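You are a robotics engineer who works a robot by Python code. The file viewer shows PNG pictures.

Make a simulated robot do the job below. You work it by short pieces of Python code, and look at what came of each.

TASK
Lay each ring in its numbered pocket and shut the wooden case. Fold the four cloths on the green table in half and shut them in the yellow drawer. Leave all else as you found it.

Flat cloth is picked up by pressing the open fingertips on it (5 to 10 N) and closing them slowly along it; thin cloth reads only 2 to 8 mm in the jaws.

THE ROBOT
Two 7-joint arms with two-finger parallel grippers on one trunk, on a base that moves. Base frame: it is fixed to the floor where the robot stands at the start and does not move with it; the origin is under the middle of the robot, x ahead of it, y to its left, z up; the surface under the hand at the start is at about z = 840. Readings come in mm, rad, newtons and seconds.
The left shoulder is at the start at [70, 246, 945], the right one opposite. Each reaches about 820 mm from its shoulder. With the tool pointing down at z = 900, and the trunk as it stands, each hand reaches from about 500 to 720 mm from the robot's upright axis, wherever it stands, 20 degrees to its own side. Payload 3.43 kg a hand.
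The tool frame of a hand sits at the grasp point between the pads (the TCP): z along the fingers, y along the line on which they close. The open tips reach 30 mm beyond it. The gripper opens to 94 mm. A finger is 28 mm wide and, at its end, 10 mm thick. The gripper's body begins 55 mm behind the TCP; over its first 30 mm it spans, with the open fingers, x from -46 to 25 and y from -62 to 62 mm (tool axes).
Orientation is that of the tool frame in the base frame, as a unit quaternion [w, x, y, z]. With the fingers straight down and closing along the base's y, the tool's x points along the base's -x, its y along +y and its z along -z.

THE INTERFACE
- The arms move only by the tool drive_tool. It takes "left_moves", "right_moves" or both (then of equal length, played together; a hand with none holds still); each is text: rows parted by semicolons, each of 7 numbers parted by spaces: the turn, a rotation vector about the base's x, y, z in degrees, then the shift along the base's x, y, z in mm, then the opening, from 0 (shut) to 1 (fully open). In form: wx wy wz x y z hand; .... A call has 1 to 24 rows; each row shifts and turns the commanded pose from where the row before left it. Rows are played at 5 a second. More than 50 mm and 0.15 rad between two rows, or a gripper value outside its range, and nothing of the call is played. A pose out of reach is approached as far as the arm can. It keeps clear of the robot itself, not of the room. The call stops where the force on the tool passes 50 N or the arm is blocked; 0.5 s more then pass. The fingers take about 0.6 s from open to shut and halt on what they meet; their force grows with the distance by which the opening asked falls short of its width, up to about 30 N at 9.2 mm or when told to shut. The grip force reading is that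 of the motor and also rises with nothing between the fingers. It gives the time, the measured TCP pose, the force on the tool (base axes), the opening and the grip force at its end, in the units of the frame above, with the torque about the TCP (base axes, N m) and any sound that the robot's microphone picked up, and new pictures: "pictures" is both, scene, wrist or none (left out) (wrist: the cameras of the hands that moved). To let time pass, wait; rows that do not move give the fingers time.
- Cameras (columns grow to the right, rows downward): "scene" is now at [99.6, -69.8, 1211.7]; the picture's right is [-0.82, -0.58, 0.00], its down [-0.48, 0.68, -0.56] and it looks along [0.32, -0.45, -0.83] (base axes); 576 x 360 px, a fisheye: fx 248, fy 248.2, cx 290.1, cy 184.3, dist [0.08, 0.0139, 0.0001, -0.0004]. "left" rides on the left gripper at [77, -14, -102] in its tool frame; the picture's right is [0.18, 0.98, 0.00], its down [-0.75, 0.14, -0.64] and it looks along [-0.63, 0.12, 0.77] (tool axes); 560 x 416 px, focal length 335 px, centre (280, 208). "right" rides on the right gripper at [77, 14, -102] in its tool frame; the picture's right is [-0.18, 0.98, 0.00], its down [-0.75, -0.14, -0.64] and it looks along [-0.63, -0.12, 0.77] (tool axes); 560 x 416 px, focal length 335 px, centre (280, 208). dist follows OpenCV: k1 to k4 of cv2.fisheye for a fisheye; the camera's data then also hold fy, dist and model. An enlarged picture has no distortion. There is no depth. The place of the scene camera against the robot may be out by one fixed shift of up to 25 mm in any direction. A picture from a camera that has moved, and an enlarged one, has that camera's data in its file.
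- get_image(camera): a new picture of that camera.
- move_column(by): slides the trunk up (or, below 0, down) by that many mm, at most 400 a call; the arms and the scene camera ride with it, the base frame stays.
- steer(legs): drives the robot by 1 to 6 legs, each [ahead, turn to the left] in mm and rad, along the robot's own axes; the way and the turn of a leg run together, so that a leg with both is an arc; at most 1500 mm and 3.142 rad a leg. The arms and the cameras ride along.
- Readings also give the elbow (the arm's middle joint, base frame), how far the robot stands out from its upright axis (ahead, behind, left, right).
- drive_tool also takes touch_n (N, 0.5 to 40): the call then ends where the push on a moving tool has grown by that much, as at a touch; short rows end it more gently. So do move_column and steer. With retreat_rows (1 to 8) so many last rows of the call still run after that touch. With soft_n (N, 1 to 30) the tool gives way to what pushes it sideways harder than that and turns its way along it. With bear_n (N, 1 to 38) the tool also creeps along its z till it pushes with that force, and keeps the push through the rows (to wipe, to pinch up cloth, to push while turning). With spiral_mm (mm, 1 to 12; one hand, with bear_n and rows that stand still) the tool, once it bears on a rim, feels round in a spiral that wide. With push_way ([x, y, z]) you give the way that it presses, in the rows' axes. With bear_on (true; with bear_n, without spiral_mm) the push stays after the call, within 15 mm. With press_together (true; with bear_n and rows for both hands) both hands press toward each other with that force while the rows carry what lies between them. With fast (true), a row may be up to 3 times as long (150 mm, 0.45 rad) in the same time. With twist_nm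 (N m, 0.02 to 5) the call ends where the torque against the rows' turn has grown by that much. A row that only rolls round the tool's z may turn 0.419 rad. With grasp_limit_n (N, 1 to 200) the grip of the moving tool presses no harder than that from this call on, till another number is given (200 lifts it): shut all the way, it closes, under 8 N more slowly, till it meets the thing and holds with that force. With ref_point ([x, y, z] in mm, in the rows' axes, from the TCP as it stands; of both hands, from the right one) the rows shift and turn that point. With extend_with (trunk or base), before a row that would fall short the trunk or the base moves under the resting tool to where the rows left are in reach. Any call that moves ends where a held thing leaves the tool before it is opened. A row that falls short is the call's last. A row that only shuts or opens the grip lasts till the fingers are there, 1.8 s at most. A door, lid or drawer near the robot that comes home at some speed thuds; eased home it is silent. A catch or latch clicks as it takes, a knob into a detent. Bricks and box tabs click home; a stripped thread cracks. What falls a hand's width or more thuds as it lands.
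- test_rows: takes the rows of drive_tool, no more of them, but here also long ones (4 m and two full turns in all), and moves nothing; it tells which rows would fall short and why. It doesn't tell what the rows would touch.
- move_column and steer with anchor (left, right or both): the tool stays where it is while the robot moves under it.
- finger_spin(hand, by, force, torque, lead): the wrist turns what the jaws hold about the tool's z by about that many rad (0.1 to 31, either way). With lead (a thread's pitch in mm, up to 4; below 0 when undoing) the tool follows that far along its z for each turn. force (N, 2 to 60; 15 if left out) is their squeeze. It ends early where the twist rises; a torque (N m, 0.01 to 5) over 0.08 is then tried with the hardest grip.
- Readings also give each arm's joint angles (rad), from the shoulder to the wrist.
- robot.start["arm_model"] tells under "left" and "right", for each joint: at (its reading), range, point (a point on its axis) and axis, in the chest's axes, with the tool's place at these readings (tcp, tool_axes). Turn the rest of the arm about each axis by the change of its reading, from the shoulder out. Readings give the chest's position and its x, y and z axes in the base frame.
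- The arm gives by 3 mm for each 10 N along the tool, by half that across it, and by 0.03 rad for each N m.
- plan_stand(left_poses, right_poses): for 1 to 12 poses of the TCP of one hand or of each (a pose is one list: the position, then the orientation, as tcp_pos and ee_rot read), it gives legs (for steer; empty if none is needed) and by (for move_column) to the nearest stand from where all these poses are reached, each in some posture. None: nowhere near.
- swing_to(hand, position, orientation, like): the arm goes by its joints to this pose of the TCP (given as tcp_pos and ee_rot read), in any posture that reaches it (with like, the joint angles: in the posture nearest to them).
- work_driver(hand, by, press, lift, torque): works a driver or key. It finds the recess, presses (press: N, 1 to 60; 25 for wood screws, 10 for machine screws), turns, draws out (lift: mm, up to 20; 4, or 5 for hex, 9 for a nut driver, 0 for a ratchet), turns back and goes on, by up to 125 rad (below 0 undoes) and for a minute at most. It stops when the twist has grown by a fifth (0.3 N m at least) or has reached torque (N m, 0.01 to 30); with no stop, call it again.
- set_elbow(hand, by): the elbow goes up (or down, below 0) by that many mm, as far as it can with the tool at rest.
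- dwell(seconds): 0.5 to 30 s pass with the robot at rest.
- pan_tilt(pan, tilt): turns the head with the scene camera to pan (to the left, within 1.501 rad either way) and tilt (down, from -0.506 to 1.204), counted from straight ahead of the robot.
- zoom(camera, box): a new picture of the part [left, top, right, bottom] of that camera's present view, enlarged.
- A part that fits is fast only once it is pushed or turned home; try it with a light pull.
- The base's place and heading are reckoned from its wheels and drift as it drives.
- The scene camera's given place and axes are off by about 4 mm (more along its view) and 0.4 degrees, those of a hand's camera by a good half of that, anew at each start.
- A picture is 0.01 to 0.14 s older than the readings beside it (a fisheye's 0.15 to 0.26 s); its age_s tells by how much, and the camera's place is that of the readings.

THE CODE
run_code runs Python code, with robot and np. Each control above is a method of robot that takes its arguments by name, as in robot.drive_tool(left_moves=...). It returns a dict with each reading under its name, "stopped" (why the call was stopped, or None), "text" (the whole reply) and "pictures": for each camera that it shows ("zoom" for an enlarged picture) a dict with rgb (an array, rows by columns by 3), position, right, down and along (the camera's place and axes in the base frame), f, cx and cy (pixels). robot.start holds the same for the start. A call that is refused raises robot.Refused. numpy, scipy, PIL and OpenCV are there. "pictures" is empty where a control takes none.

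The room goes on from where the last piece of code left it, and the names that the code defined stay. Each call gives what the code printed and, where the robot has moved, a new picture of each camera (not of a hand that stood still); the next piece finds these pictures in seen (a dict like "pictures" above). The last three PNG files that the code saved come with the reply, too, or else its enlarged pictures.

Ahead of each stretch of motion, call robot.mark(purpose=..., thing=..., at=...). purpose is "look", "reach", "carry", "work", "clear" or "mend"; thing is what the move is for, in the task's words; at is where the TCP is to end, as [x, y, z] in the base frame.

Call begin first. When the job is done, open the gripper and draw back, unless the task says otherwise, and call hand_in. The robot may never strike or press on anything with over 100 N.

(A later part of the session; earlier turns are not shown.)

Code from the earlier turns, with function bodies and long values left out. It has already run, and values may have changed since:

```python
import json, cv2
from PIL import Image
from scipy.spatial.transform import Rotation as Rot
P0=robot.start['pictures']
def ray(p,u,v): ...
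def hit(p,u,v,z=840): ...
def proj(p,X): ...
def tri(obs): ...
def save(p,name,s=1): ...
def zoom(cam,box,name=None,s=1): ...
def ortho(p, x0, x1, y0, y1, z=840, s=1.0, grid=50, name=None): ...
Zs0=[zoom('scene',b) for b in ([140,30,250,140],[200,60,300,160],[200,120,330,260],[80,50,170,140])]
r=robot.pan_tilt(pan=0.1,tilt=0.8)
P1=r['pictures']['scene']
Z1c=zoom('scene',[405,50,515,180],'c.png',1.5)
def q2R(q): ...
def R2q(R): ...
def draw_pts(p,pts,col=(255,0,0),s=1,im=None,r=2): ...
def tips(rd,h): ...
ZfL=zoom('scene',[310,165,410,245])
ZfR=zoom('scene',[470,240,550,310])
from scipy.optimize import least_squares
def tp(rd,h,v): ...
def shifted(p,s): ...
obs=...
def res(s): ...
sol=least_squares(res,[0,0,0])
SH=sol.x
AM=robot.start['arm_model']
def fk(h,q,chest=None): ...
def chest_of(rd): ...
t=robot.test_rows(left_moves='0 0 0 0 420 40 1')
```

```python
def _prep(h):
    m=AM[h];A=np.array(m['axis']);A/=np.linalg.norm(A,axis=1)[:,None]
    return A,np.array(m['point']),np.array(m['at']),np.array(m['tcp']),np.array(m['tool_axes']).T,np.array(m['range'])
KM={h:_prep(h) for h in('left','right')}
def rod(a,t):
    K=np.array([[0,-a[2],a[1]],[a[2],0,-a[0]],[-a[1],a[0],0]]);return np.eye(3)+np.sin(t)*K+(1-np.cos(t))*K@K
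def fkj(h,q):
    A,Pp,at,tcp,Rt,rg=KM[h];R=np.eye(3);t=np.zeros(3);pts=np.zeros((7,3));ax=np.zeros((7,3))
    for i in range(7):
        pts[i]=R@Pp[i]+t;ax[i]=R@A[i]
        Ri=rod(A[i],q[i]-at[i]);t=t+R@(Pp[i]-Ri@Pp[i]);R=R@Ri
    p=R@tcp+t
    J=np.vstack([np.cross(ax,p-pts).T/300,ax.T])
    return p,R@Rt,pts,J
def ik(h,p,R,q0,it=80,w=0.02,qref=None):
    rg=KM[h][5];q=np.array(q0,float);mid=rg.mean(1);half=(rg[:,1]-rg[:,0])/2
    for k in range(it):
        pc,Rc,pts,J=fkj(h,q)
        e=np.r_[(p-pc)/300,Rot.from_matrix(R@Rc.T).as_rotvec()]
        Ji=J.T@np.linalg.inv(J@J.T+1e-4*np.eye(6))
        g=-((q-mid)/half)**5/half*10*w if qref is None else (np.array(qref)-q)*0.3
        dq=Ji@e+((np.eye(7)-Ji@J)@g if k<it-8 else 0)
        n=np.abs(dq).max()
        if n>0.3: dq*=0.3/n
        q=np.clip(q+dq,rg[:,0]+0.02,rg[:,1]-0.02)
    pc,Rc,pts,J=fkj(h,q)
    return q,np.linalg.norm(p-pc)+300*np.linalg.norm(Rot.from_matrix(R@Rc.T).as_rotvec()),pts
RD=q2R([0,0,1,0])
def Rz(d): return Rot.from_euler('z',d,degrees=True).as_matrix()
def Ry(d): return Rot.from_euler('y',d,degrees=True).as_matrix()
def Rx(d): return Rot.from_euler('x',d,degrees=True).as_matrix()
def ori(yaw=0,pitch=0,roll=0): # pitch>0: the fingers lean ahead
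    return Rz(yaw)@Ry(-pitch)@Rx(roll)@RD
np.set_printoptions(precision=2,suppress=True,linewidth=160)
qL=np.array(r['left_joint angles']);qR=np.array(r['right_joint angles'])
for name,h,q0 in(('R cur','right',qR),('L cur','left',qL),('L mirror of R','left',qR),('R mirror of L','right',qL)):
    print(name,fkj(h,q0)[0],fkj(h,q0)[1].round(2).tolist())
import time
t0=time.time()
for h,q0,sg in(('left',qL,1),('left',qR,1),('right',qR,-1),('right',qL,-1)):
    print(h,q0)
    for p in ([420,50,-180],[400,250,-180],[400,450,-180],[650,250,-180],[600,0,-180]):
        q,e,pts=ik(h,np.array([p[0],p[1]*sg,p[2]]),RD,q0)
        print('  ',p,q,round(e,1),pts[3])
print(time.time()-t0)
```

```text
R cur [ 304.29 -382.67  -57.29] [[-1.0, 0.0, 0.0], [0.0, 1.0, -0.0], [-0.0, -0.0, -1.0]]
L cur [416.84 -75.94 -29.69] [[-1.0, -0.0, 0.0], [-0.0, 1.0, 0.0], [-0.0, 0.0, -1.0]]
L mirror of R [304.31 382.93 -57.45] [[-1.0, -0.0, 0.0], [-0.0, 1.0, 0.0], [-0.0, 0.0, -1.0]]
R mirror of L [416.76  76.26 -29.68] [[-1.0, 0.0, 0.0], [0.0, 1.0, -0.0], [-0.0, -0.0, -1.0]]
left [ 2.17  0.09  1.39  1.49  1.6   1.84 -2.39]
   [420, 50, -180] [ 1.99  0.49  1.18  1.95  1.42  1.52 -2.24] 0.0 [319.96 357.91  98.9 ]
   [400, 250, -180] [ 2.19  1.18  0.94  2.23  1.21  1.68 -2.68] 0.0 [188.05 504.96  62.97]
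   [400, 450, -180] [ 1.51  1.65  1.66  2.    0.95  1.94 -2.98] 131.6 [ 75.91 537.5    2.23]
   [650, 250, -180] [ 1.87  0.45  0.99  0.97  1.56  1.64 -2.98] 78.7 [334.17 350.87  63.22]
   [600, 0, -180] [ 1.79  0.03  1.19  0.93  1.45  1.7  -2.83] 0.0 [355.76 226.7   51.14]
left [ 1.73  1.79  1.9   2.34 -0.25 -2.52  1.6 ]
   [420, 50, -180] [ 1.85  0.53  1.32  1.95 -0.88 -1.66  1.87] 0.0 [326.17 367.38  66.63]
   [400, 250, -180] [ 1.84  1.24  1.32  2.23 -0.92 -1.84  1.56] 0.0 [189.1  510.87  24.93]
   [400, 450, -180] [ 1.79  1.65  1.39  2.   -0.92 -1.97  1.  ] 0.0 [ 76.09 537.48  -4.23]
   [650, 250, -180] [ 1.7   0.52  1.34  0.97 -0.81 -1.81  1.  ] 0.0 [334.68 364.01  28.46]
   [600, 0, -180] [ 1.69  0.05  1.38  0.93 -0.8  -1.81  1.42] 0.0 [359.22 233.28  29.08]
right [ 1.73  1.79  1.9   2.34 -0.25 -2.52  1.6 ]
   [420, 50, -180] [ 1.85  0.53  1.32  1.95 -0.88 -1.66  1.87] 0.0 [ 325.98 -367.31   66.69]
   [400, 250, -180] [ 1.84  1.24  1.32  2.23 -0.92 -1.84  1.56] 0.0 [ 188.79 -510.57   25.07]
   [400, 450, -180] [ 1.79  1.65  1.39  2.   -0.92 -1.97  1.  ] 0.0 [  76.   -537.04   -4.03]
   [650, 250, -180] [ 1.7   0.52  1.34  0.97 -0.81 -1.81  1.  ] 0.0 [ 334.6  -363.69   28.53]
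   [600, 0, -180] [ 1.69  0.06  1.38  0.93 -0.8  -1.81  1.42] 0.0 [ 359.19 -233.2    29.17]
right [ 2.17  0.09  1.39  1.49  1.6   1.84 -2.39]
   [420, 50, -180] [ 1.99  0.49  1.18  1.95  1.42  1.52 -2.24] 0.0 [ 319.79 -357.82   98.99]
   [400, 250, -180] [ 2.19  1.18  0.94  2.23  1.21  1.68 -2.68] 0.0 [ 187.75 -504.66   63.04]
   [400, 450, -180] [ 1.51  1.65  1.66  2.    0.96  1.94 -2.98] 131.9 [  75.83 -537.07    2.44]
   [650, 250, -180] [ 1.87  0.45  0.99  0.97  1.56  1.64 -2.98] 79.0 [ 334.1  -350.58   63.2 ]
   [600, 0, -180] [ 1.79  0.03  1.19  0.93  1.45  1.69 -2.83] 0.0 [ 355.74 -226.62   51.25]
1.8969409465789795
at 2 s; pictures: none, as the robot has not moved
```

```python
S=dict(r)
def upd(rd):
    global S
    S=dict(rd)
    if rd.get('stopped'): print('STOPPED:',rd['stopped'])
    return rd
def brief(rd=None,hs=('left','right')):
    rd=rd or S
    for h in hs:
        R=q2R(rd[h+'_ee_rot'])
        print(h,np.array(rd[h+'_tcp_pos']),'z',R[:,2].round(2),'y',R[:,1].round(2),'w',rd[h+'_grip_width'],'gf',rd[h+'_grasp_force'],'F',rd[h+'_wrist_force'],'q',np.array(rd[h+'_joint angles']))
    print('base',rd['robot x, y, heading'],'chest',rd['chest position'],'t',rd['time'],[ (k,v) for k,v in rd.items() if 'sound' in k or 'heard' in k])
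def ikw(h,p,R,q0=None,chest=None,**k):
    c,Rc=chest or chest_of(S)
    q,e,pts=ik(h,Rc.T@(np.array(p,float)-c),Rc.T@R,S[h+'_joint angles'] if q0 is None else q0,**k)
    return q,e,pts@Rc.T+c
ch=(chest_of(S)[0]+[0,0,150],chest_of(S)[1])
goal=np.array([400,300,1010.])
q,e,pts=ikw('left',goal,ori(0),q0=[1.84,1.24,1.32,2.23,-0.92,-1.84,1.56],chest=ch);print(q,e,pts[3])
for a in np.linspace(0,1,11):
    t,R,pp=fk('left',qL*(1-a)+q*a,ch);print(t,R[:,2],pp[3])
robot.mark(purpose='look',thing='rings at the far side of the green table',at=goal.tolist())
upd(robot.move_column(by=150))
upd(robot.swing_to(hand='left',position=goal.tolist(),orientation=R2q(ori(0)),like=q.tolist()))
brief();print(S['text'])
def scene():
    return shifted(robot.get_image(camera='scene')['pictures']['scene'],shw())
def shw(): return Rz(np.degrees(S['robot x, y, heading'][2]))@SH
def szoom(box,name=None,s=1): return shifted(zoom('scene',box,name,s),shw())
P2=scene();save(P2,'s.png',2.5)
ortho(P2,200,1050,-700,550,s=1.1,name='o.png');
```

```text
[ 2.14  1.33  1.29  2.15 -0.56 -2.15  1.56] 3.616960134240417e-13 [ 154.63  521.13 1139.57]
[ 416.23  -75.94 1064.85] [ 0.  0. -1.] [ 312.13  243.11 1255.1 ]
[ 510.16  -73.8  1090.78] [ 0.41 -0.21 -0.89] [ 311.29  279.29 1253.03]
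[ 572.38  -70.52 1145.71] [ 0.67 -0.42 -0.61] [ 306.74  314.95 1248.46]
[ 591.8   -65.47 1207.26] [ 0.74 -0.62 -0.28] [ 298.52  349.56 1241.47]
[ 570.8   -57.5  1251.84] [ 0.61 -0.79 -0.03] [ 286.76  382.58 1232.19]
[ 523.11  -43.16 1262.48] [ 0.36 -0.93  0.06] [ 271.61  413.48 1220.78]
[ 467.98  -16.38 1234.17] [ 0.09 -0.99 -0.05] [ 253.3   441.8  1207.45]
[ 422.99   29.75 1175.09] [-0.1  -0.94 -0.32] [ 232.11  467.09 1192.4 ]
[ 398.17   99.79 1103.61] [-0.17 -0.75 -0.64] [ 208.36  488.96 1175.89]
[ 393.44  192.71 1042.14] [-0.12 -0.42 -0.9 ] [ 182.4   507.07 1158.19]
[ 400.  300. 1010.] [-0. -0. -1.] [ 154.63  521.13 1139.57]
left [ 400.2  300.4 1010.4] z [-0. -0. -1.] y [ 0.  1. -0.] w 94.0 gf 0.1 F [0.5, 0.9, -0.1] q [ 2.21  1.33  1.21  2.15 -0.57 -2.12  1.54]
right [ 303.4 -383.  1037.3] z [ 0.  0. -1.] y [-0.  1.  0.] w 93.9 gf 0.1 F [0.3, 0.0, 0.9] q [ 1.74  1.79  1.89  2.34 -0.25 -2.52  1.6 ]
base [1.7, 3.6, 0.001] chest [1.2, -1.1, 1095.3] t 9.0 []
time: 9.0
left_tcp_pos: [400.2, 300.4, 1010.4]
left_ee_rot: [-0.002, 0.001, 1.0, -0.001]
left_wrist_force: [0.5, 0.9, -0.1]
left_ft_torque: [0.0, -0.02, 0.04]
left_grip_width: 94.0
left_grasp_force: 0.1
left_joint angles: [2.215, 1.328, 1.21, 2.15, -0.567, -2.121, 1.543]
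left_elbow: [156.4, 521.8, 1144.3]
right_tcp_pos: [303.4, -383.0, 1037.3]
right_ee_rot: [0.0, -0.001, 1.0, 0.0]
right_wrist_force: [0.3, 0.0, 0.9]
right_ft_torque: [-0.01, 0.01, 0.03]
right_grip_width: 93.9
right_grasp_force: 0.1
right_joint angles: [1.735, 1.789, 1.894, 2.337, -0.248, -2.519, 1.604]
right_elbow: [35.8, -532.9, 1099.5]
trunk travel left (down, up): [-675.0, 165.0]
robot x, y, heading: [1.7, 3.6, 0.001]
stands out: [455.0, 272.0, 591.0, 604.0]
chest position: [1.2, -1.1, 1095.3]
chest axes: [[1.0, 0.0, -0.0001], [0.0, 1.0, 0.0001], [0.0001, -0.0001, 1.0]]
head pan, tilt: [0.099, 0.799]
at 9 s; pictures: scene, right, left, s.png, o.png
```

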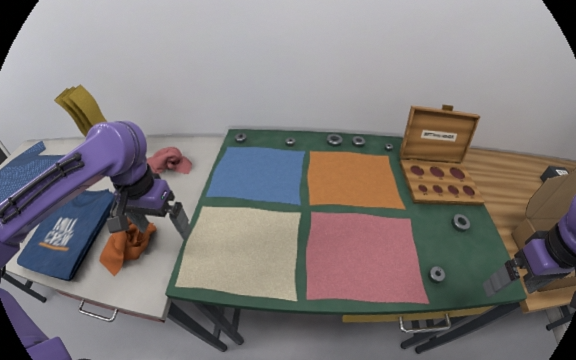

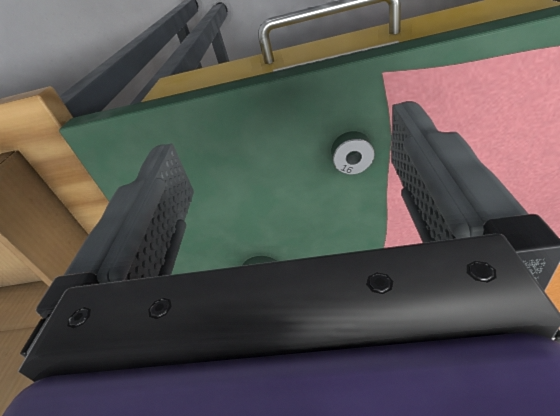

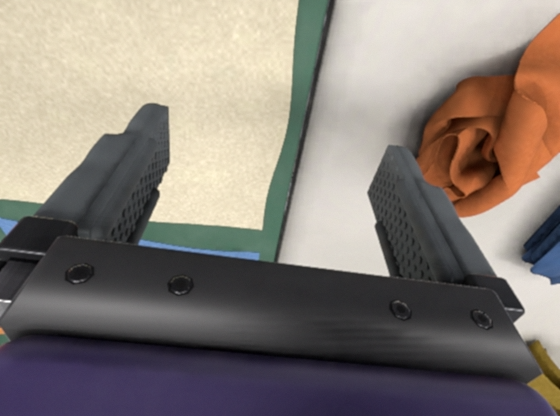

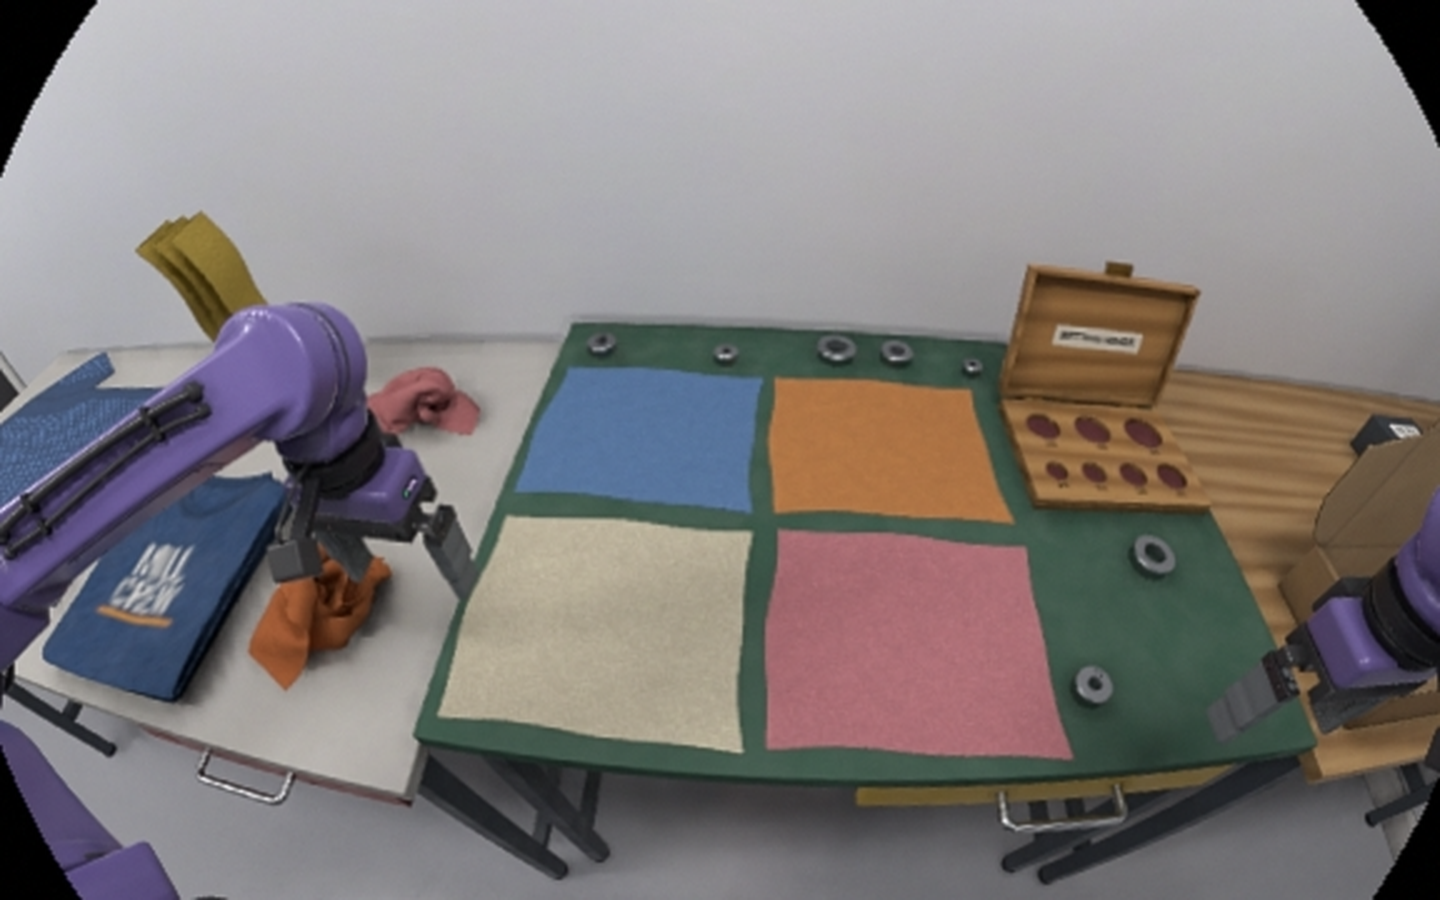

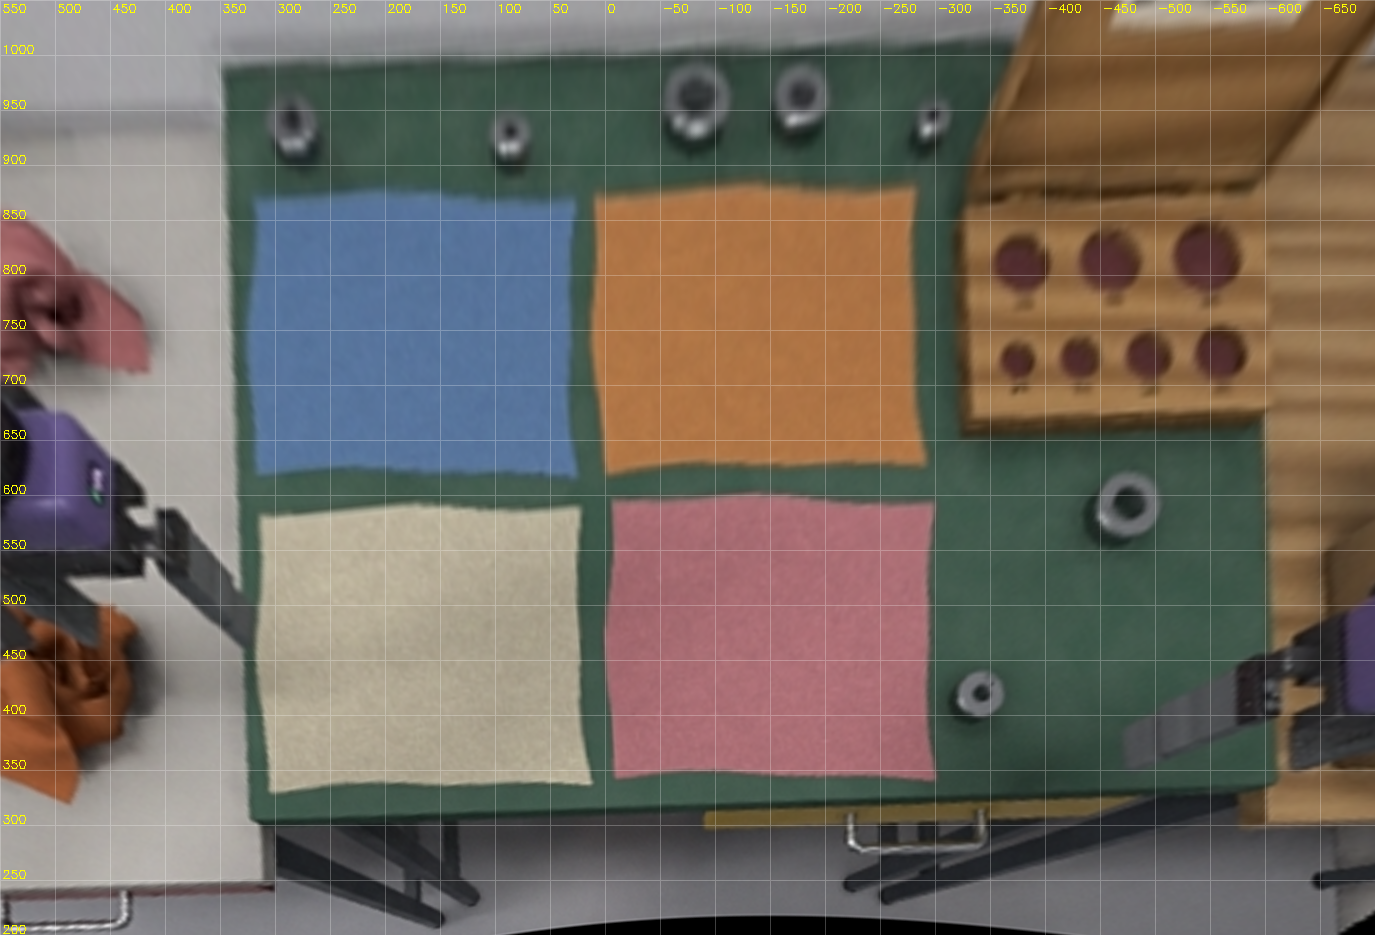

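```python
W2=dict(seen)
S2=dict(S)
def zat(P,X,half=15,name=None):
    u,v=proj(P,X); return szoom([u-half,v-half,u+half,v+half],name)
ringguess={'a':(925,285),'b':(915,87),'c':(945,-82),'d':(948,-175),'e':(930,-295),'f':(578,-470),'g':(412,-337)}
ZR={k:zat(P2,[v[0],v[1],850],15) for k,v in ringguess.items()}
ims=[ZR[k]['rgb'] for k in 'abcdefg']
print(ims[0].shape)
ims.append(np.zeros_like(ims[0]))
m=np.vstack([np.hstack(ims[:4]),np.hstack(ims[4:])])
Image.fromarray(m).resize((m.shape[1]*2//3,m.shape[0]*2//3),Image.LANCZOS).save('a.png')
Z2c=szoom([395,100,495,215],'b.png',2)
Z2d=szoom([330,290,530,355],'c.png',2)
Z2cl={'beige':szoom([170,195,310,310]),'pink':szoom([295,195,440,315]),'blue':szoom([195,135,315,215]),'orange':szoom([300,135,420,215])}
```

```text
(576, 576, 3)
at 9 s; pictures: a.png, b.png, c.png
```

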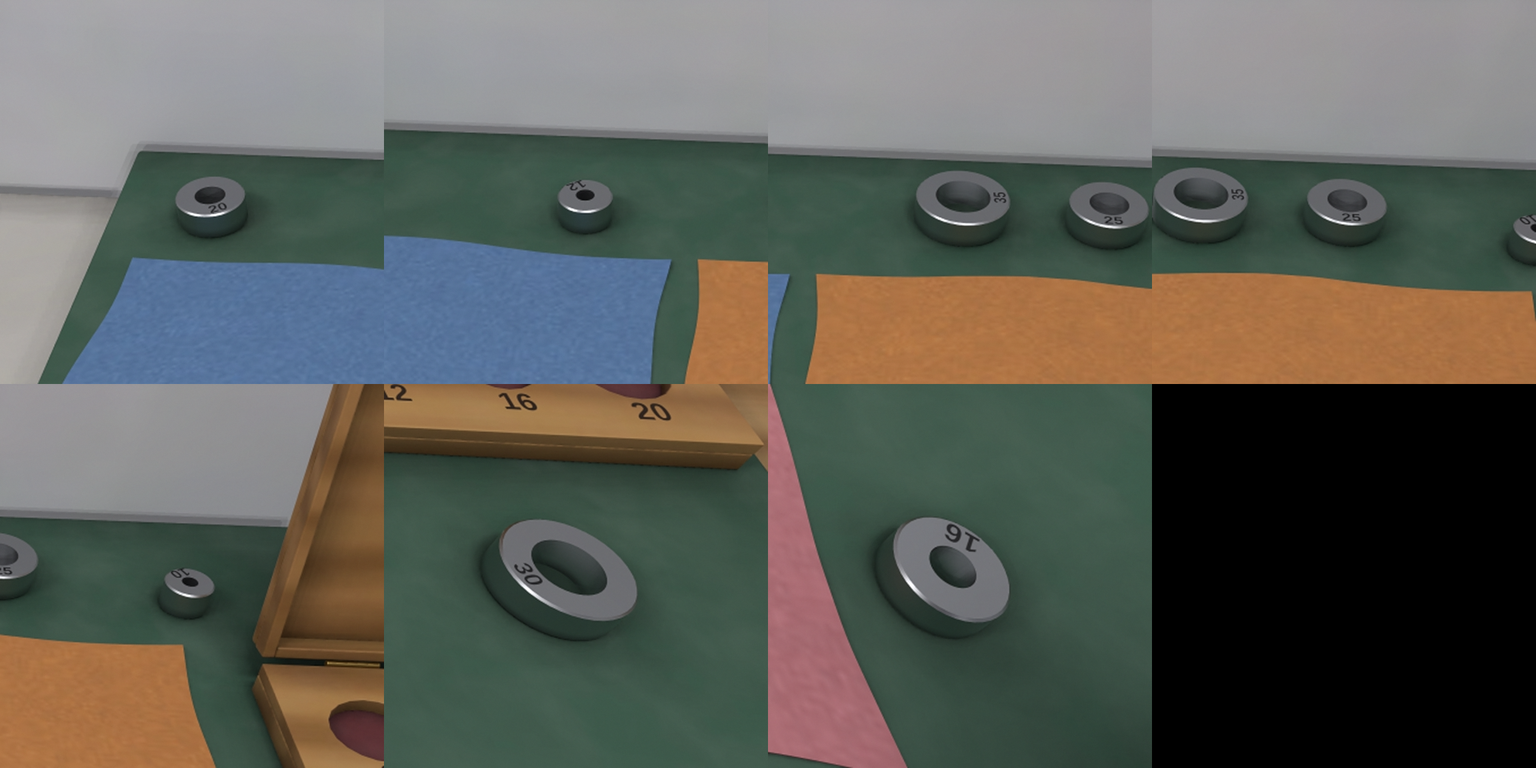

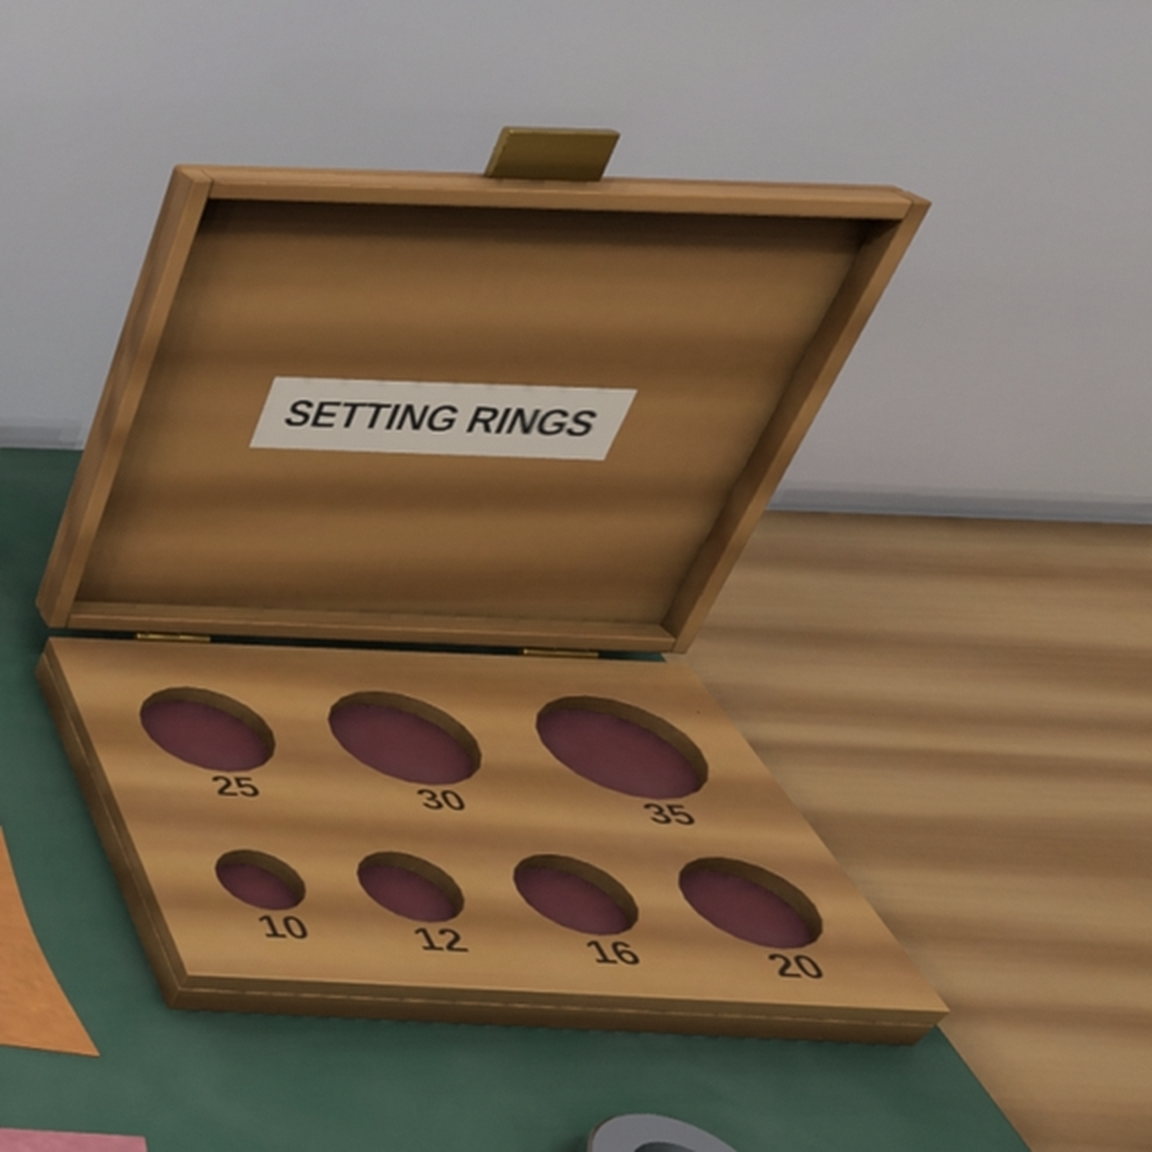

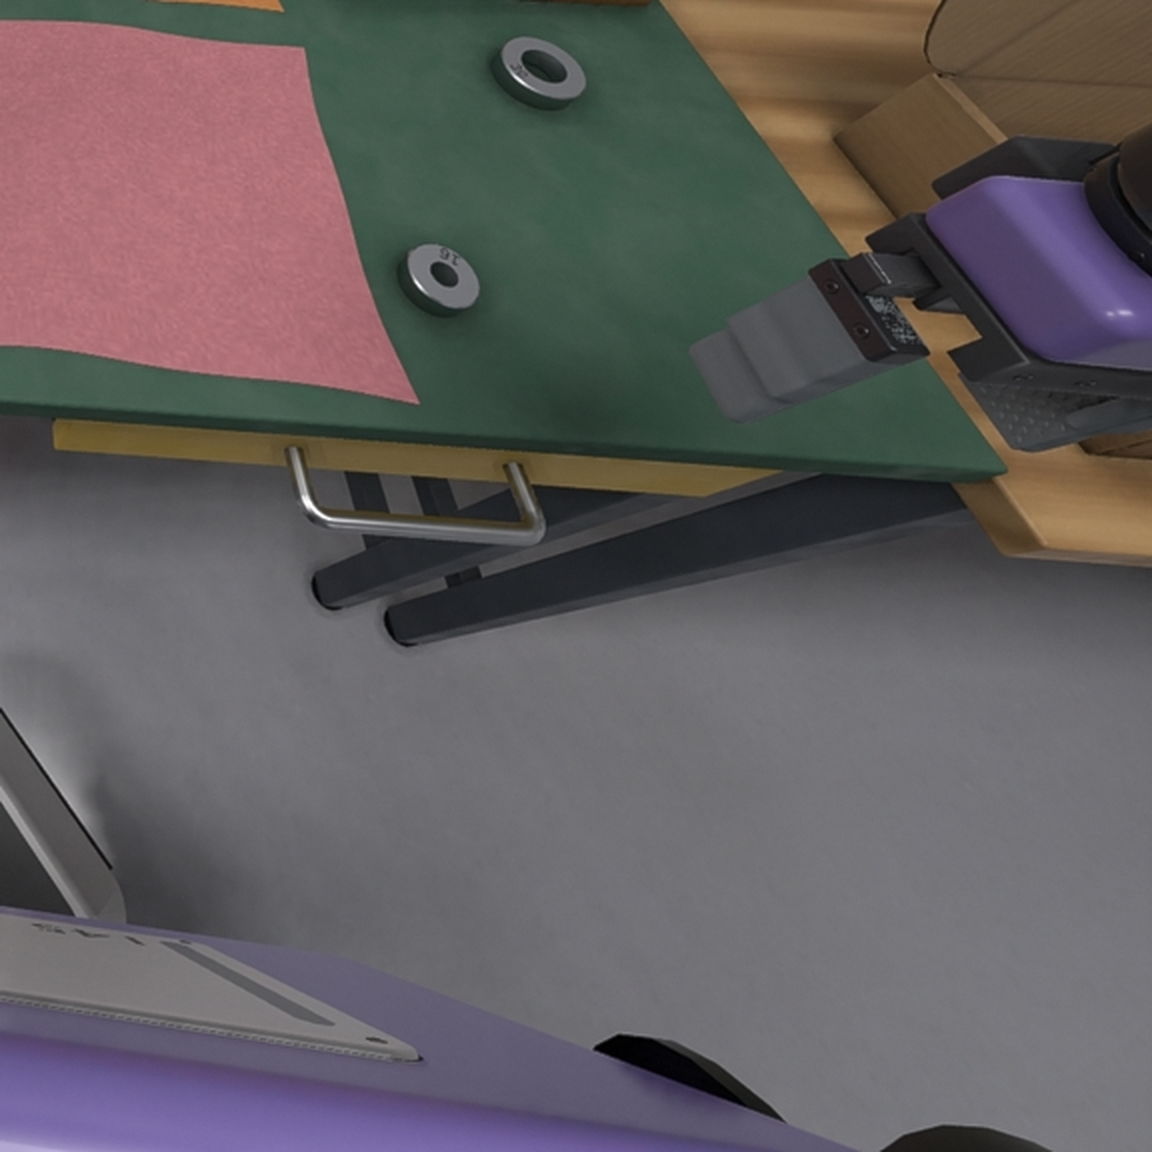

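```python
robot.mark(purpose='look',thing='room for the base at the green table',at=S['right_tcp_pos'])
upd(robot.pan_tilt(pan=-0.3,tilt=1.2))
P3=scene();save(P3,'s.png',2.5);print(P3['position'],P3['along'])
ortho(P3,-100,700,-750,550,z=0,s=1.0,name='o.png');
Z3=szoom([200,180,380,360],'z.png',2)
```

```text
[ 123.01  -20.08 1362.21] [ 0.35 -0.11 -0.93]
at 10 s; pictures: scene, s.png, o.png, z.png
```

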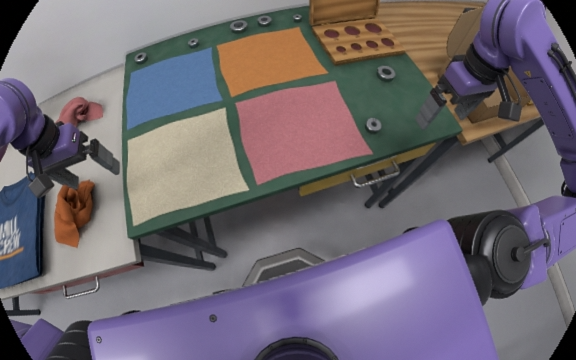

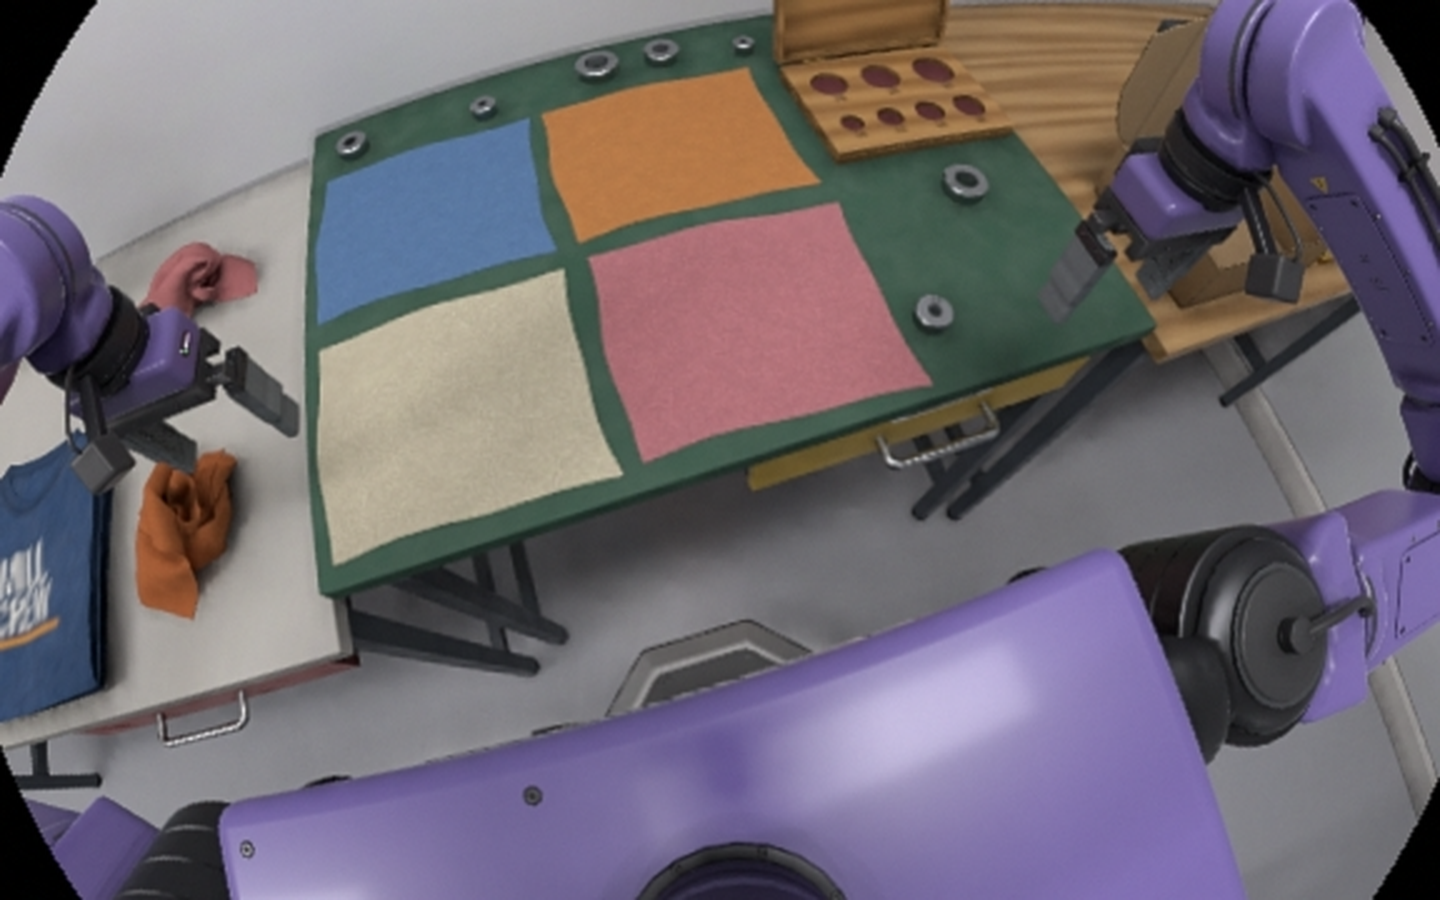

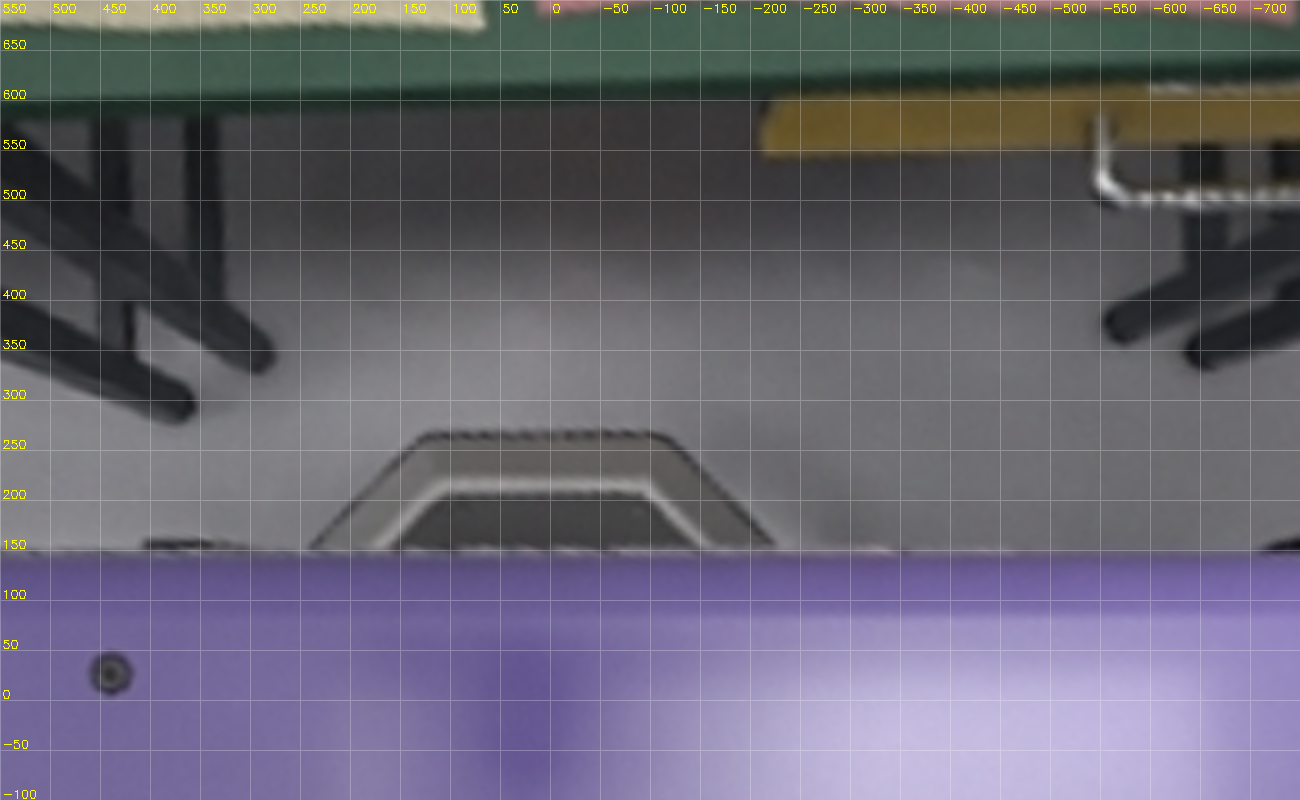

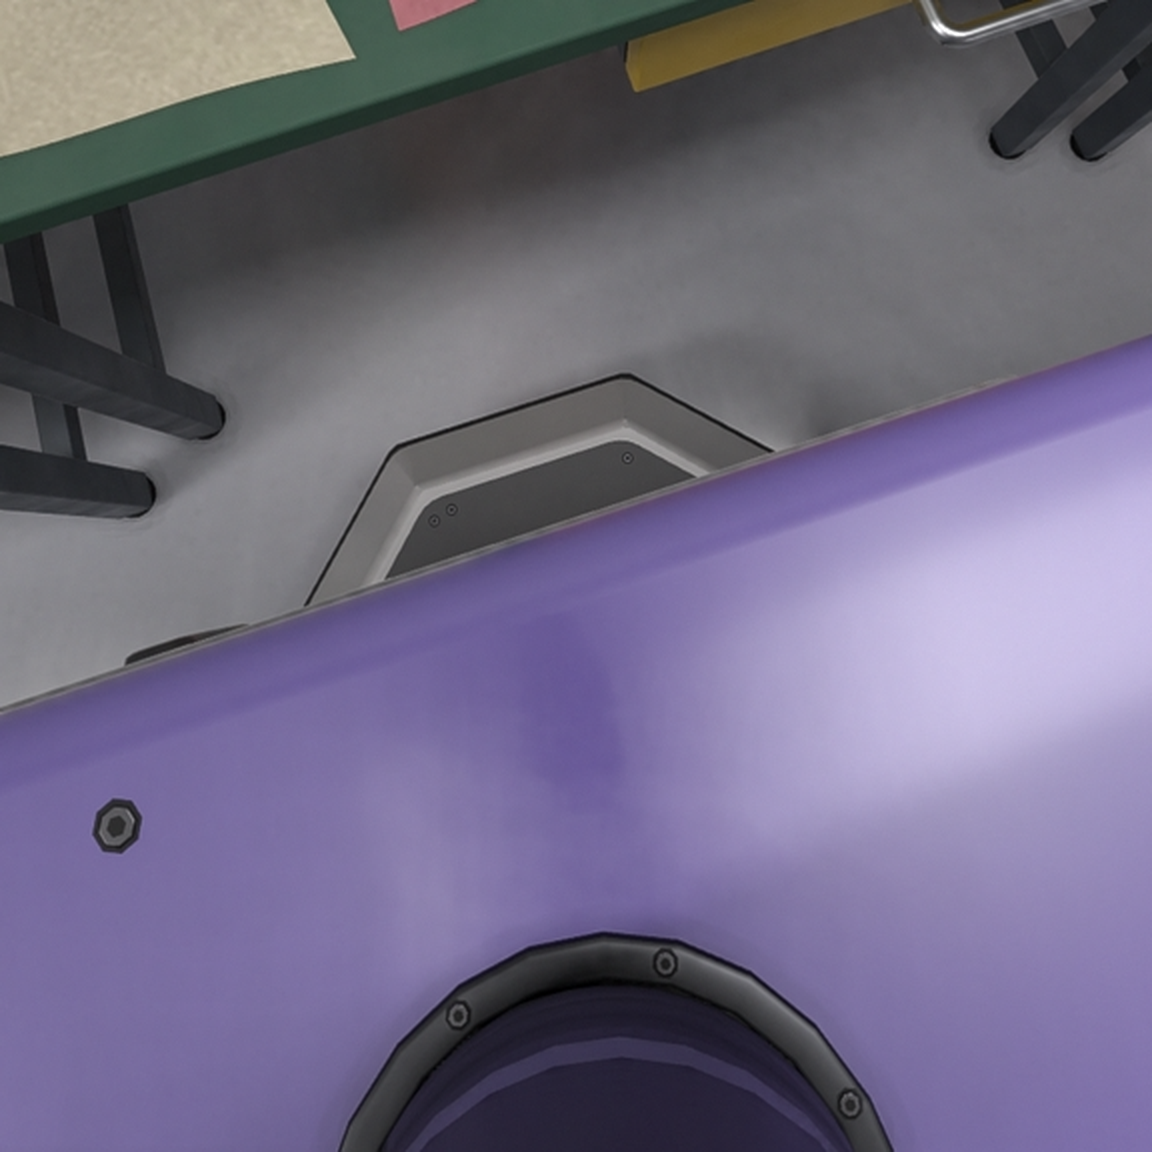

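```python
def hitx(p,u,v,x):
    d=ray(p,u,v); o=np.array(p['position']); return o+d*(x-o[0])/d[0]
print(Z2d['position'])
for uv in [(0,905),(200,935),(340,955),(600,1050),(860,1150),(420,1060),(0,1000),(200,942)]:
    d=ray(Z2d,uv[0]/2,uv[1]/2);print(uv,d/-d[2]*100,hitx(Z2d,uv[0]/2,uv[1]/2,130))
P0s=shifted(P0['scene'],SH);P1s=shifted(P1,SH)
# chest top front right corner (in the chest's frame of the raised trunk)
P0up=shifted(P0s,np.array([0,0,150.]))
print(tri([(P0up,845/2.5,592/2.5),(P3,1113/2.5,548/2.5)]))
print(hit(P3,222/2.5,805/2.5,1160),hit(P3,1113/2.5,548/2.5,1160))
# cloth corners from the two trunk heights
Zs=[shifted(z,SH) for z in Zs0]
print('pink far right',tri([(Zs[0],450/1.5,703/1.5),(Z2c,143/2,1136/2)]))
print('orange near right',tri([(Zs[0],377/1.5,677/1.5),(Z2c,99/2,1056/2),(shifted(Z1c,SH),104/1.5,808/1.5)]))
print('pink near right',tri([(Z2d,419/2,403/2),(P0s,661/2.5-.3,401/2.5-.3),(W2['right'],383,72)]))
print('ring16 top',tri([(Zs[1],440/1.5,641/1.5),(ZR['g'],(952-768)*1.5,(566-384)*1.5),(W2['right'],353.5,157)]))
print('ring16 top',tri([(Zs[1],440/1.5,641/1.5),(ZR['g'],(952-768)*1.5,(566-384)*1.5)]))
print('ring30 top',tri([(Zs[1],318/1.5,211/1.5),(ZR['f'],(569-384)*1.5,(567-384)*1.5)]))
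Z1cs=shifted(Z1c,SH)
for n,a,b,c in [('FL top',(383,574),(190,975),(165,755)),('FR top',(802,296),(949,1012),(684,773)),('BL top',(85,429),(50,638),None),('BR top',(523,193),(687,657),(480,576)),('FL bot',(397,613),(172,1008),(147,779)),
  ('lid TL',None,(177,165),(149,220)),('lid TR',None,(931,203),(664,234)),('tab TL',None,(503,128),(372,187)),('tab TR',None,(620,130),(453,188)),('tab BL',None,(485,177),(359,222)),('tab BR',None,(602,181),(438,224))]:
    o=[(Z2c,b[0]/2,b[1]/2)]
    if a:o.append((Zs[0],a[0]/1.5,a[1]/1.5))
    if c:o.append((Z1cs,c[0]/1.5,c[1]/1.5))
    X,e=tri(o);print(n,X,np.round(e,1))
```

```text
[ 158.81    9.02 1395.51]
(0, 905) [  -6.48  -12.   -100.  ] [130.   -44.36 950.63]
(200, 935) [  -6.49  -26.87 -100.  ] [ 130.   -110.34  951.35]
(340, 955) [  -6.44  -37.02 -100.  ] [ 130.   -156.51  948.42]
(600, 1050) [  -9.1   -54.05 -100.  ] [ 130.   -162.02 1079.03]
(860, 1150) [ -11.74  -69.41 -100.  ] [ 130.   -161.33 1150.08]
(420, 1060) [ -10.82  -41.24 -100.  ] [ 130.   -100.79 1129.27]
(0, 1000) [ -11.08  -11.91 -100.  ] [ 130.    -21.97 1135.42]
(200, 942) [  -6.84  -26.81 -100.  ] [ 130.   -103.99  974.04]
(array([ 122.92, -163.51, 1167.91]), [0.6109498341078153, 0.6109498341078031])
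[ 124.96  168.33 1160.  ] [ 123.54 -169.53 1160.  ]
pink far right (array([ 598.82, -304.75,  829.43]), [0.6952352867013541, 0.6952352867014203])
orange near right (array([ 630.33, -295.44,  834.46]), [1.2087824501019873, 0.8121258129277608, 1.5013665097149236])
pink near right (array([ 338.24, -299.34,  841.17]), [1.6663376294921264, 1.82835437175799, 0.578011138462646])
ring16 top (array([ 409.09, -330.67,  857.02]), [2.369562571501088, 1.9220761331633698, 0.891695046366438])
ring16 top (array([ 417.95, -340.69,  842.26]), [0.5367402617583784, 0.536740261758403])
ring30 top (array([ 586.93, -472.04,  845.29]), [0.3443717292343468, 0.34437172923458487])
FL top [ 659.62 -329.87  849.51] [0.7 0.9 1.5]
FR top [ 669.72 -597.06  849.13] [1.  1.9 2.9]
BL top [ 844.34 -319.02  853.6 ] [0.8 0.8]
BR top [ 865.27 -592.45  848.68] [0.5 2.2 2.5]
FL bot [ 657.51 -327.59  833.39] [1.7 1.2 2.2]
lid TL [ 896.11 -314.91 1042.67] [1. 1.]
lid TR [ 886.83 -577.52 1045.93] [1. 1.]
tab TL [ 899.21 -425.23 1061.14] [1.1 1.1]
tab TR [ 901.6  -467.75 1061.18] [0.7 0.7]
tab BL [ 890.13 -422.59 1046.42] [1.1 1.1]
tab BR [ 892.02 -464.9  1046.07] [1.2 1.2]
at 10 s; pictures: none, as the robot has not moved
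```

```python
from scipy.spatial.transform import Slerp
from scipy.ndimage import map_coordinates, gaussian_filter
def pose(h): return np.array(S[h+'_tcp_pos'],float),q2R(S[h+'_ee_rot'])
GR={'left':1.0,'right':1.0}
def dense(h,wps,start=None,blend=40):
    p,R=start or pose(h); W=[(p,R,GR[h])]
    for w in wps:
        W.append((np.array(w[0],float),W[-1][1] if len(w)<2 or w[1] is None else w[1],W[-1][2] if len(w)<3 or w[2] is None else w[2]))
    n=len(W)-1;ts=np.linspace(0,n,n*100+1)
    Pp=np.array([w[0] for w in W]);sl=Slerp(np.arange(n+1),Rot.from_matrix([w[1] for w in W]))
    X=np.stack([np.interp(ts,np.arange(n+1),Pp[:,k]) for k in range(3)],1)
    for i in range(1,n):
        la=np.linalg.norm(Pp[i]-Pp[i-1]);lb=np.linalg.norm(Pp[i+1]-Pp[i])
        if min(la,lb)<1 or blend<=0: continue
        fa=min(0.5,blend/la);fb=min(0.5,blend/lb)
        A=Pp[i]+(Pp[i-1]-Pp[i])*fa;B=Pp[i]+(Pp[i+1]-Pp[i])*fb
        m=(ts>=i-fa)&(ts<=i+fb);u=np.where(ts[m]<i,0.5*(ts[m]-(i-fa))/fa,0.5+0.5*(ts[m]-i)/fb)[:,None]
        X[m]=(1-u)**2*A+2*u*(1-u)*Pp[i]+u**2*B
    return X,sl(ts),np.interp(ts,np.arange(n+1),[w[2] for w in W])
def mkrows(paths,v=42,w=0.125,ease=(True,True),nmin=1):
    c=None
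    for X,Rs,g in paths.values():
        ci=np.maximum(np.linalg.norm(np.diff(X,axis=0),axis=1)/v,(Rs[1:]*Rs[:-1].inv()).magnitude()/w)
        ci=np.maximum(ci,np.abs(np.diff(g))/0.5)
        c=ci if c is None else np.maximum(c,ci)
    s=np.r_[0,np.cumsum(c+1e-9)];L=s[-1]
    n=max(nmin,1)
    while True:
        pr=np.ones(n)
        if ease[0] and n>1: pr[0]=0.5
        if ease[1] and n>1: pr[-1]=0.35
        if ease[1] and n>3: pr[-2]=0.75
        if pr.sum()>=L: break
        n+=1
    tt=np.r_[0,np.cumsum(pr)]/pr.sum()*L;f=np.interp(tt,s,np.arange(len(s)))
    out={}
    for h,(X,Rs,g) in paths.items():
        idx=np.arange(len(X));Xs=np.stack([np.interp(f,idx,X[:,k]) for k in range(3)],1)
        Rr=Slerp(idx,Rs)(np.clip(f,0,len(X)-1));gs=np.interp(f,idx,g)
        out[h]=np.c_[np.degrees((Rr[1:]*Rr[:-1].inv()).as_rotvec()),np.diff(Xs,axis=0),gs[1:]]
    return out
def txt(rows): return '; '.join(' '.join('%.3f'%x for x in r_) for r_ in rows)
def plan(left=None,right=None,blend=40,**k):
    ps={h:dense(h,w,blend=blend) for h,w in(('left',left),('right',right)) if w is not None}
    return mkrows(ps,**k)
def test(rows):
    n=len(next(iter(rows.values())))
    if n>24:
        k=int(np.ceil(n/24));rr={}
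        for h,a in rows.items():
            o=[]
            for i in range(0,n,k):
                b=a[i:i+k];Rq=Rot.identity()
                for x in b: Rq=Rot.from_rotvec(np.radians(x[:3]))*Rq
                o.append(np.r_[np.degrees(Rq.as_rotvec()),b[:,3:6].sum(0),b[-1,6]])
            rr[h]=np.array(o)
        rows=rr
    t=robot.test_rows(**{h+'_moves':txt(a) for h,a in rows.items()})['text'];return t
def play(rows,**k):
    n=len(next(iter(rows.values())));m=int(np.ceil(n/24));sz=int(np.ceil(n/m))
    for i in range(0,n,sz):
        rd=upd(robot.drive_tool(**{h+'_moves':txt(a[i:i+sz]) for h,a in rows.items()},**k))
        for h,a in rows.items(): GR[h]=float(a[i:i+sz][-1,6])
        extra=[l for l in rd['text'].split('\n') if not any(l.startswith(x) for x in('time','left_','right_','trunk travel','robot x','stands out','chest','head pan'))]
        if extra: print('NOTE:',extra)
        if rd.get('stopped'): break
    return rd
def go(left=None,right=None,blend=40,v=42,w=0.125,ease=(True,True),nmin=1,check=True,**k):
    rows=plan(left,right,blend,v=v,w=w,ease=ease,nmin=nmin)
    if check:
        t=test(rows)
        if 'short' in t and 'no row' not in t.lower(): raise RuntimeError(t)
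    return play(rows,**k)
def grip(h,g,n=1,**k): return play({h:np.array([[0,0,0,0,0,0,g]]*n,float)},**k)
def circ(c,r,n=90):
    a=np.linspace(0,2*np.pi,n,endpoint=False);return np.c_[c[0]+r*np.cos(a),c[1]+r*np.sin(a),np.full(n,c[2])],a
def rect(p,c,z,half,s=8):
    xs=np.arange(c[0]+half,c[0]-half,-1/s); ys=np.arange(c[1]+half,c[1]-half,-1/s)
    X=np.stack(np.broadcast_arrays(xs[:,None],ys[None,:],z),-1)
    uv=proj(p,X).astype(np.float32)
    return cv2.remap(p['rgb'],uv[...,0],uv[...,1],cv2.INTER_CUBIC)
def fitcirc(p,c,z,r,search=3.0,mask=None,iters=3,fixr=False,sg=1.0):
    # edge fit of a level circle at height z in one picture; returns x,y,r,rms,inlier share
    im=gaussian_filter(p['rgb'].astype(float),(sg,sg,0));x,y=c[0],c[1]
    for it in range(iters):
        a=np.linspace(0,2*np.pi,120,endpoint=False)
        if mask is not None: a=a[mask(a)]
        d=np.arange(-search,search+.01,0.05);rr=r+d
        X=np.stack([x+rr[None]*np.cos(a)[:,None],y+rr[None]*np.sin(a)[:,None],np.full((len(a),len(d)),z)],-1)
        uv=proj(p,X);val=np.stack([map_coordinates(im[...,k],[uv[...,1],uv[...,0]],order=1,mode='nearest') for k in range(3)],-1)
        g=np.linalg.norm(np.gradient(gaussian_filter(val,(0,3,0),mode='nearest'),axis=1),axis=-1)
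        j=g.argmax(1);pts=X[np.arange(len(a)),j,:2]
        f=lambda v:np.hypot(pts[:,0]-v[0],pts[:,1]-v[1])-(r if fixr else v[2])
        so=least_squares(f,[x,y,r],loss='cauchy',f_scale=0.3);x,y=so.x[:2]
        if not fixr: r=so.x[2]
        search=max(search*0.6,0.8)
    e=f(so.x);return np.array([x,y,r]),float(np.median(np.abs(e))),float((np.abs(e)<0.5).mean())
def show(p,circs,name=None,s=1.5):
    im=np.array(Image.fromarray(p['rgb']).resize((int(p['rgb'].shape[1]*s),int(p['rgb'].shape[0]*s)),Image.LANCZOS))
    for c,r_ in circs: draw_pts(p,circ(c,r_,48)[0],s=s,im=im,r=1)
    if name: Image.fromarray(im).save(name)
    return im
pk={25:(206,729,24),30:(405,738,27),35:(622,747,30),10:(260,880,15),12:(410,887,17),16:(576,894,20),20:(751,902,22)}
POCK={}
for k,(u,v,r_) in pk.items():
    c=hit(Z2c,u/2,v/2,858);f,e,i=fitcirc(Z2c,c,858,r_);POCK[k]=f;print(k,f,round(e,2),i)
show(Z2c,[((f[0],f[1],858),f[2]) for f in POCK.values()],'a.png',2)
rg={20:('a',210,195,21),12:('b',585-384,196,16),35:('c',963-768,197,29),25:('d',1347-1152,202,23),10:('e',189,583-384,14),30:('f',569-384,567-384,26),16:('g',952-768,566-384,19)}
RING={};ims=[]
for k,(n_,u,v,r_) in rg.items():
    c=hit(ZR[n_],u*1.5,v*1.5,860);f,e,i=fitcirc(ZR[n_],c,860,k/2,search=2);f2,e2,i2=fitcirc(ZR[n_],f,860,r_,search=2.5);RING[k]=f2;print(k,f,round(e,2),f2,round(e2,2),i2)
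    ims.append(show(ZR[n_],[((f[0],f[1],860),f[2]),((f2[0],f2[1],860),f2[2])],s=1)[130:450,130:450])
ims.append(ims[0]*0);Image.fromarray(np.vstack([np.hstack(ims[:4]),np.hstack(ims[4:])])).save('b.png')
print(robot.test_rows(right_moves='0 0 0 100 50 -100 1')['text'])
```

```text
25 [ 787.39 -367.52   25.53] 0.16 0.9583333333333334
30 [ 790.14 -445.29   27.96] 0.17 0.9083333333333333
35 [ 793.19 -530.17   30.47] 0.17 0.8916666666666667
10 [ 702.69 -363.74   15.64] 0.08 0.9833333333333333
12 [ 704.63 -418.66   18.14] 0.12 0.9833333333333333
16 [ 706.72 -478.53   20.6 ] 0.11 0.9583333333333334
20 [ 708.94 -541.48   23.09] 0.12 0.95
20 [911.13 273.34   9.78] 0.05 [909.79 272.89  22.24] 0.1 0.9916666666666667
12 [900.34  81.65   5.8 ] 0.05 [899.01  81.48  17.21] 0.12 0.9083333333333333
35 [931.17 -81.68  17.23] 0.05 [929.84 -81.52  29.63] 0.1 1.0
25 [ 932.5  -173.67   12.3 ] 0.05 [ 931.12 -173.34   24.7 ] 0.09 1.0
10 [ 914.47 -288.85    4.82] 0.05 [ 913.29 -288.32   14.87] 0.15 0.9333333333333333
30 [ 575.65 -459.55   14.81] 0.02 [ 574.85 -458.69   27.15] 0.09 0.825
16 [ 409.57 -330.26    7.9 ] 0.0 [ 408.93 -329.46   19.6 ] 0.13 0.875
every row is in reach
at 10 s; pictures: scene, a.png, b.png
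```

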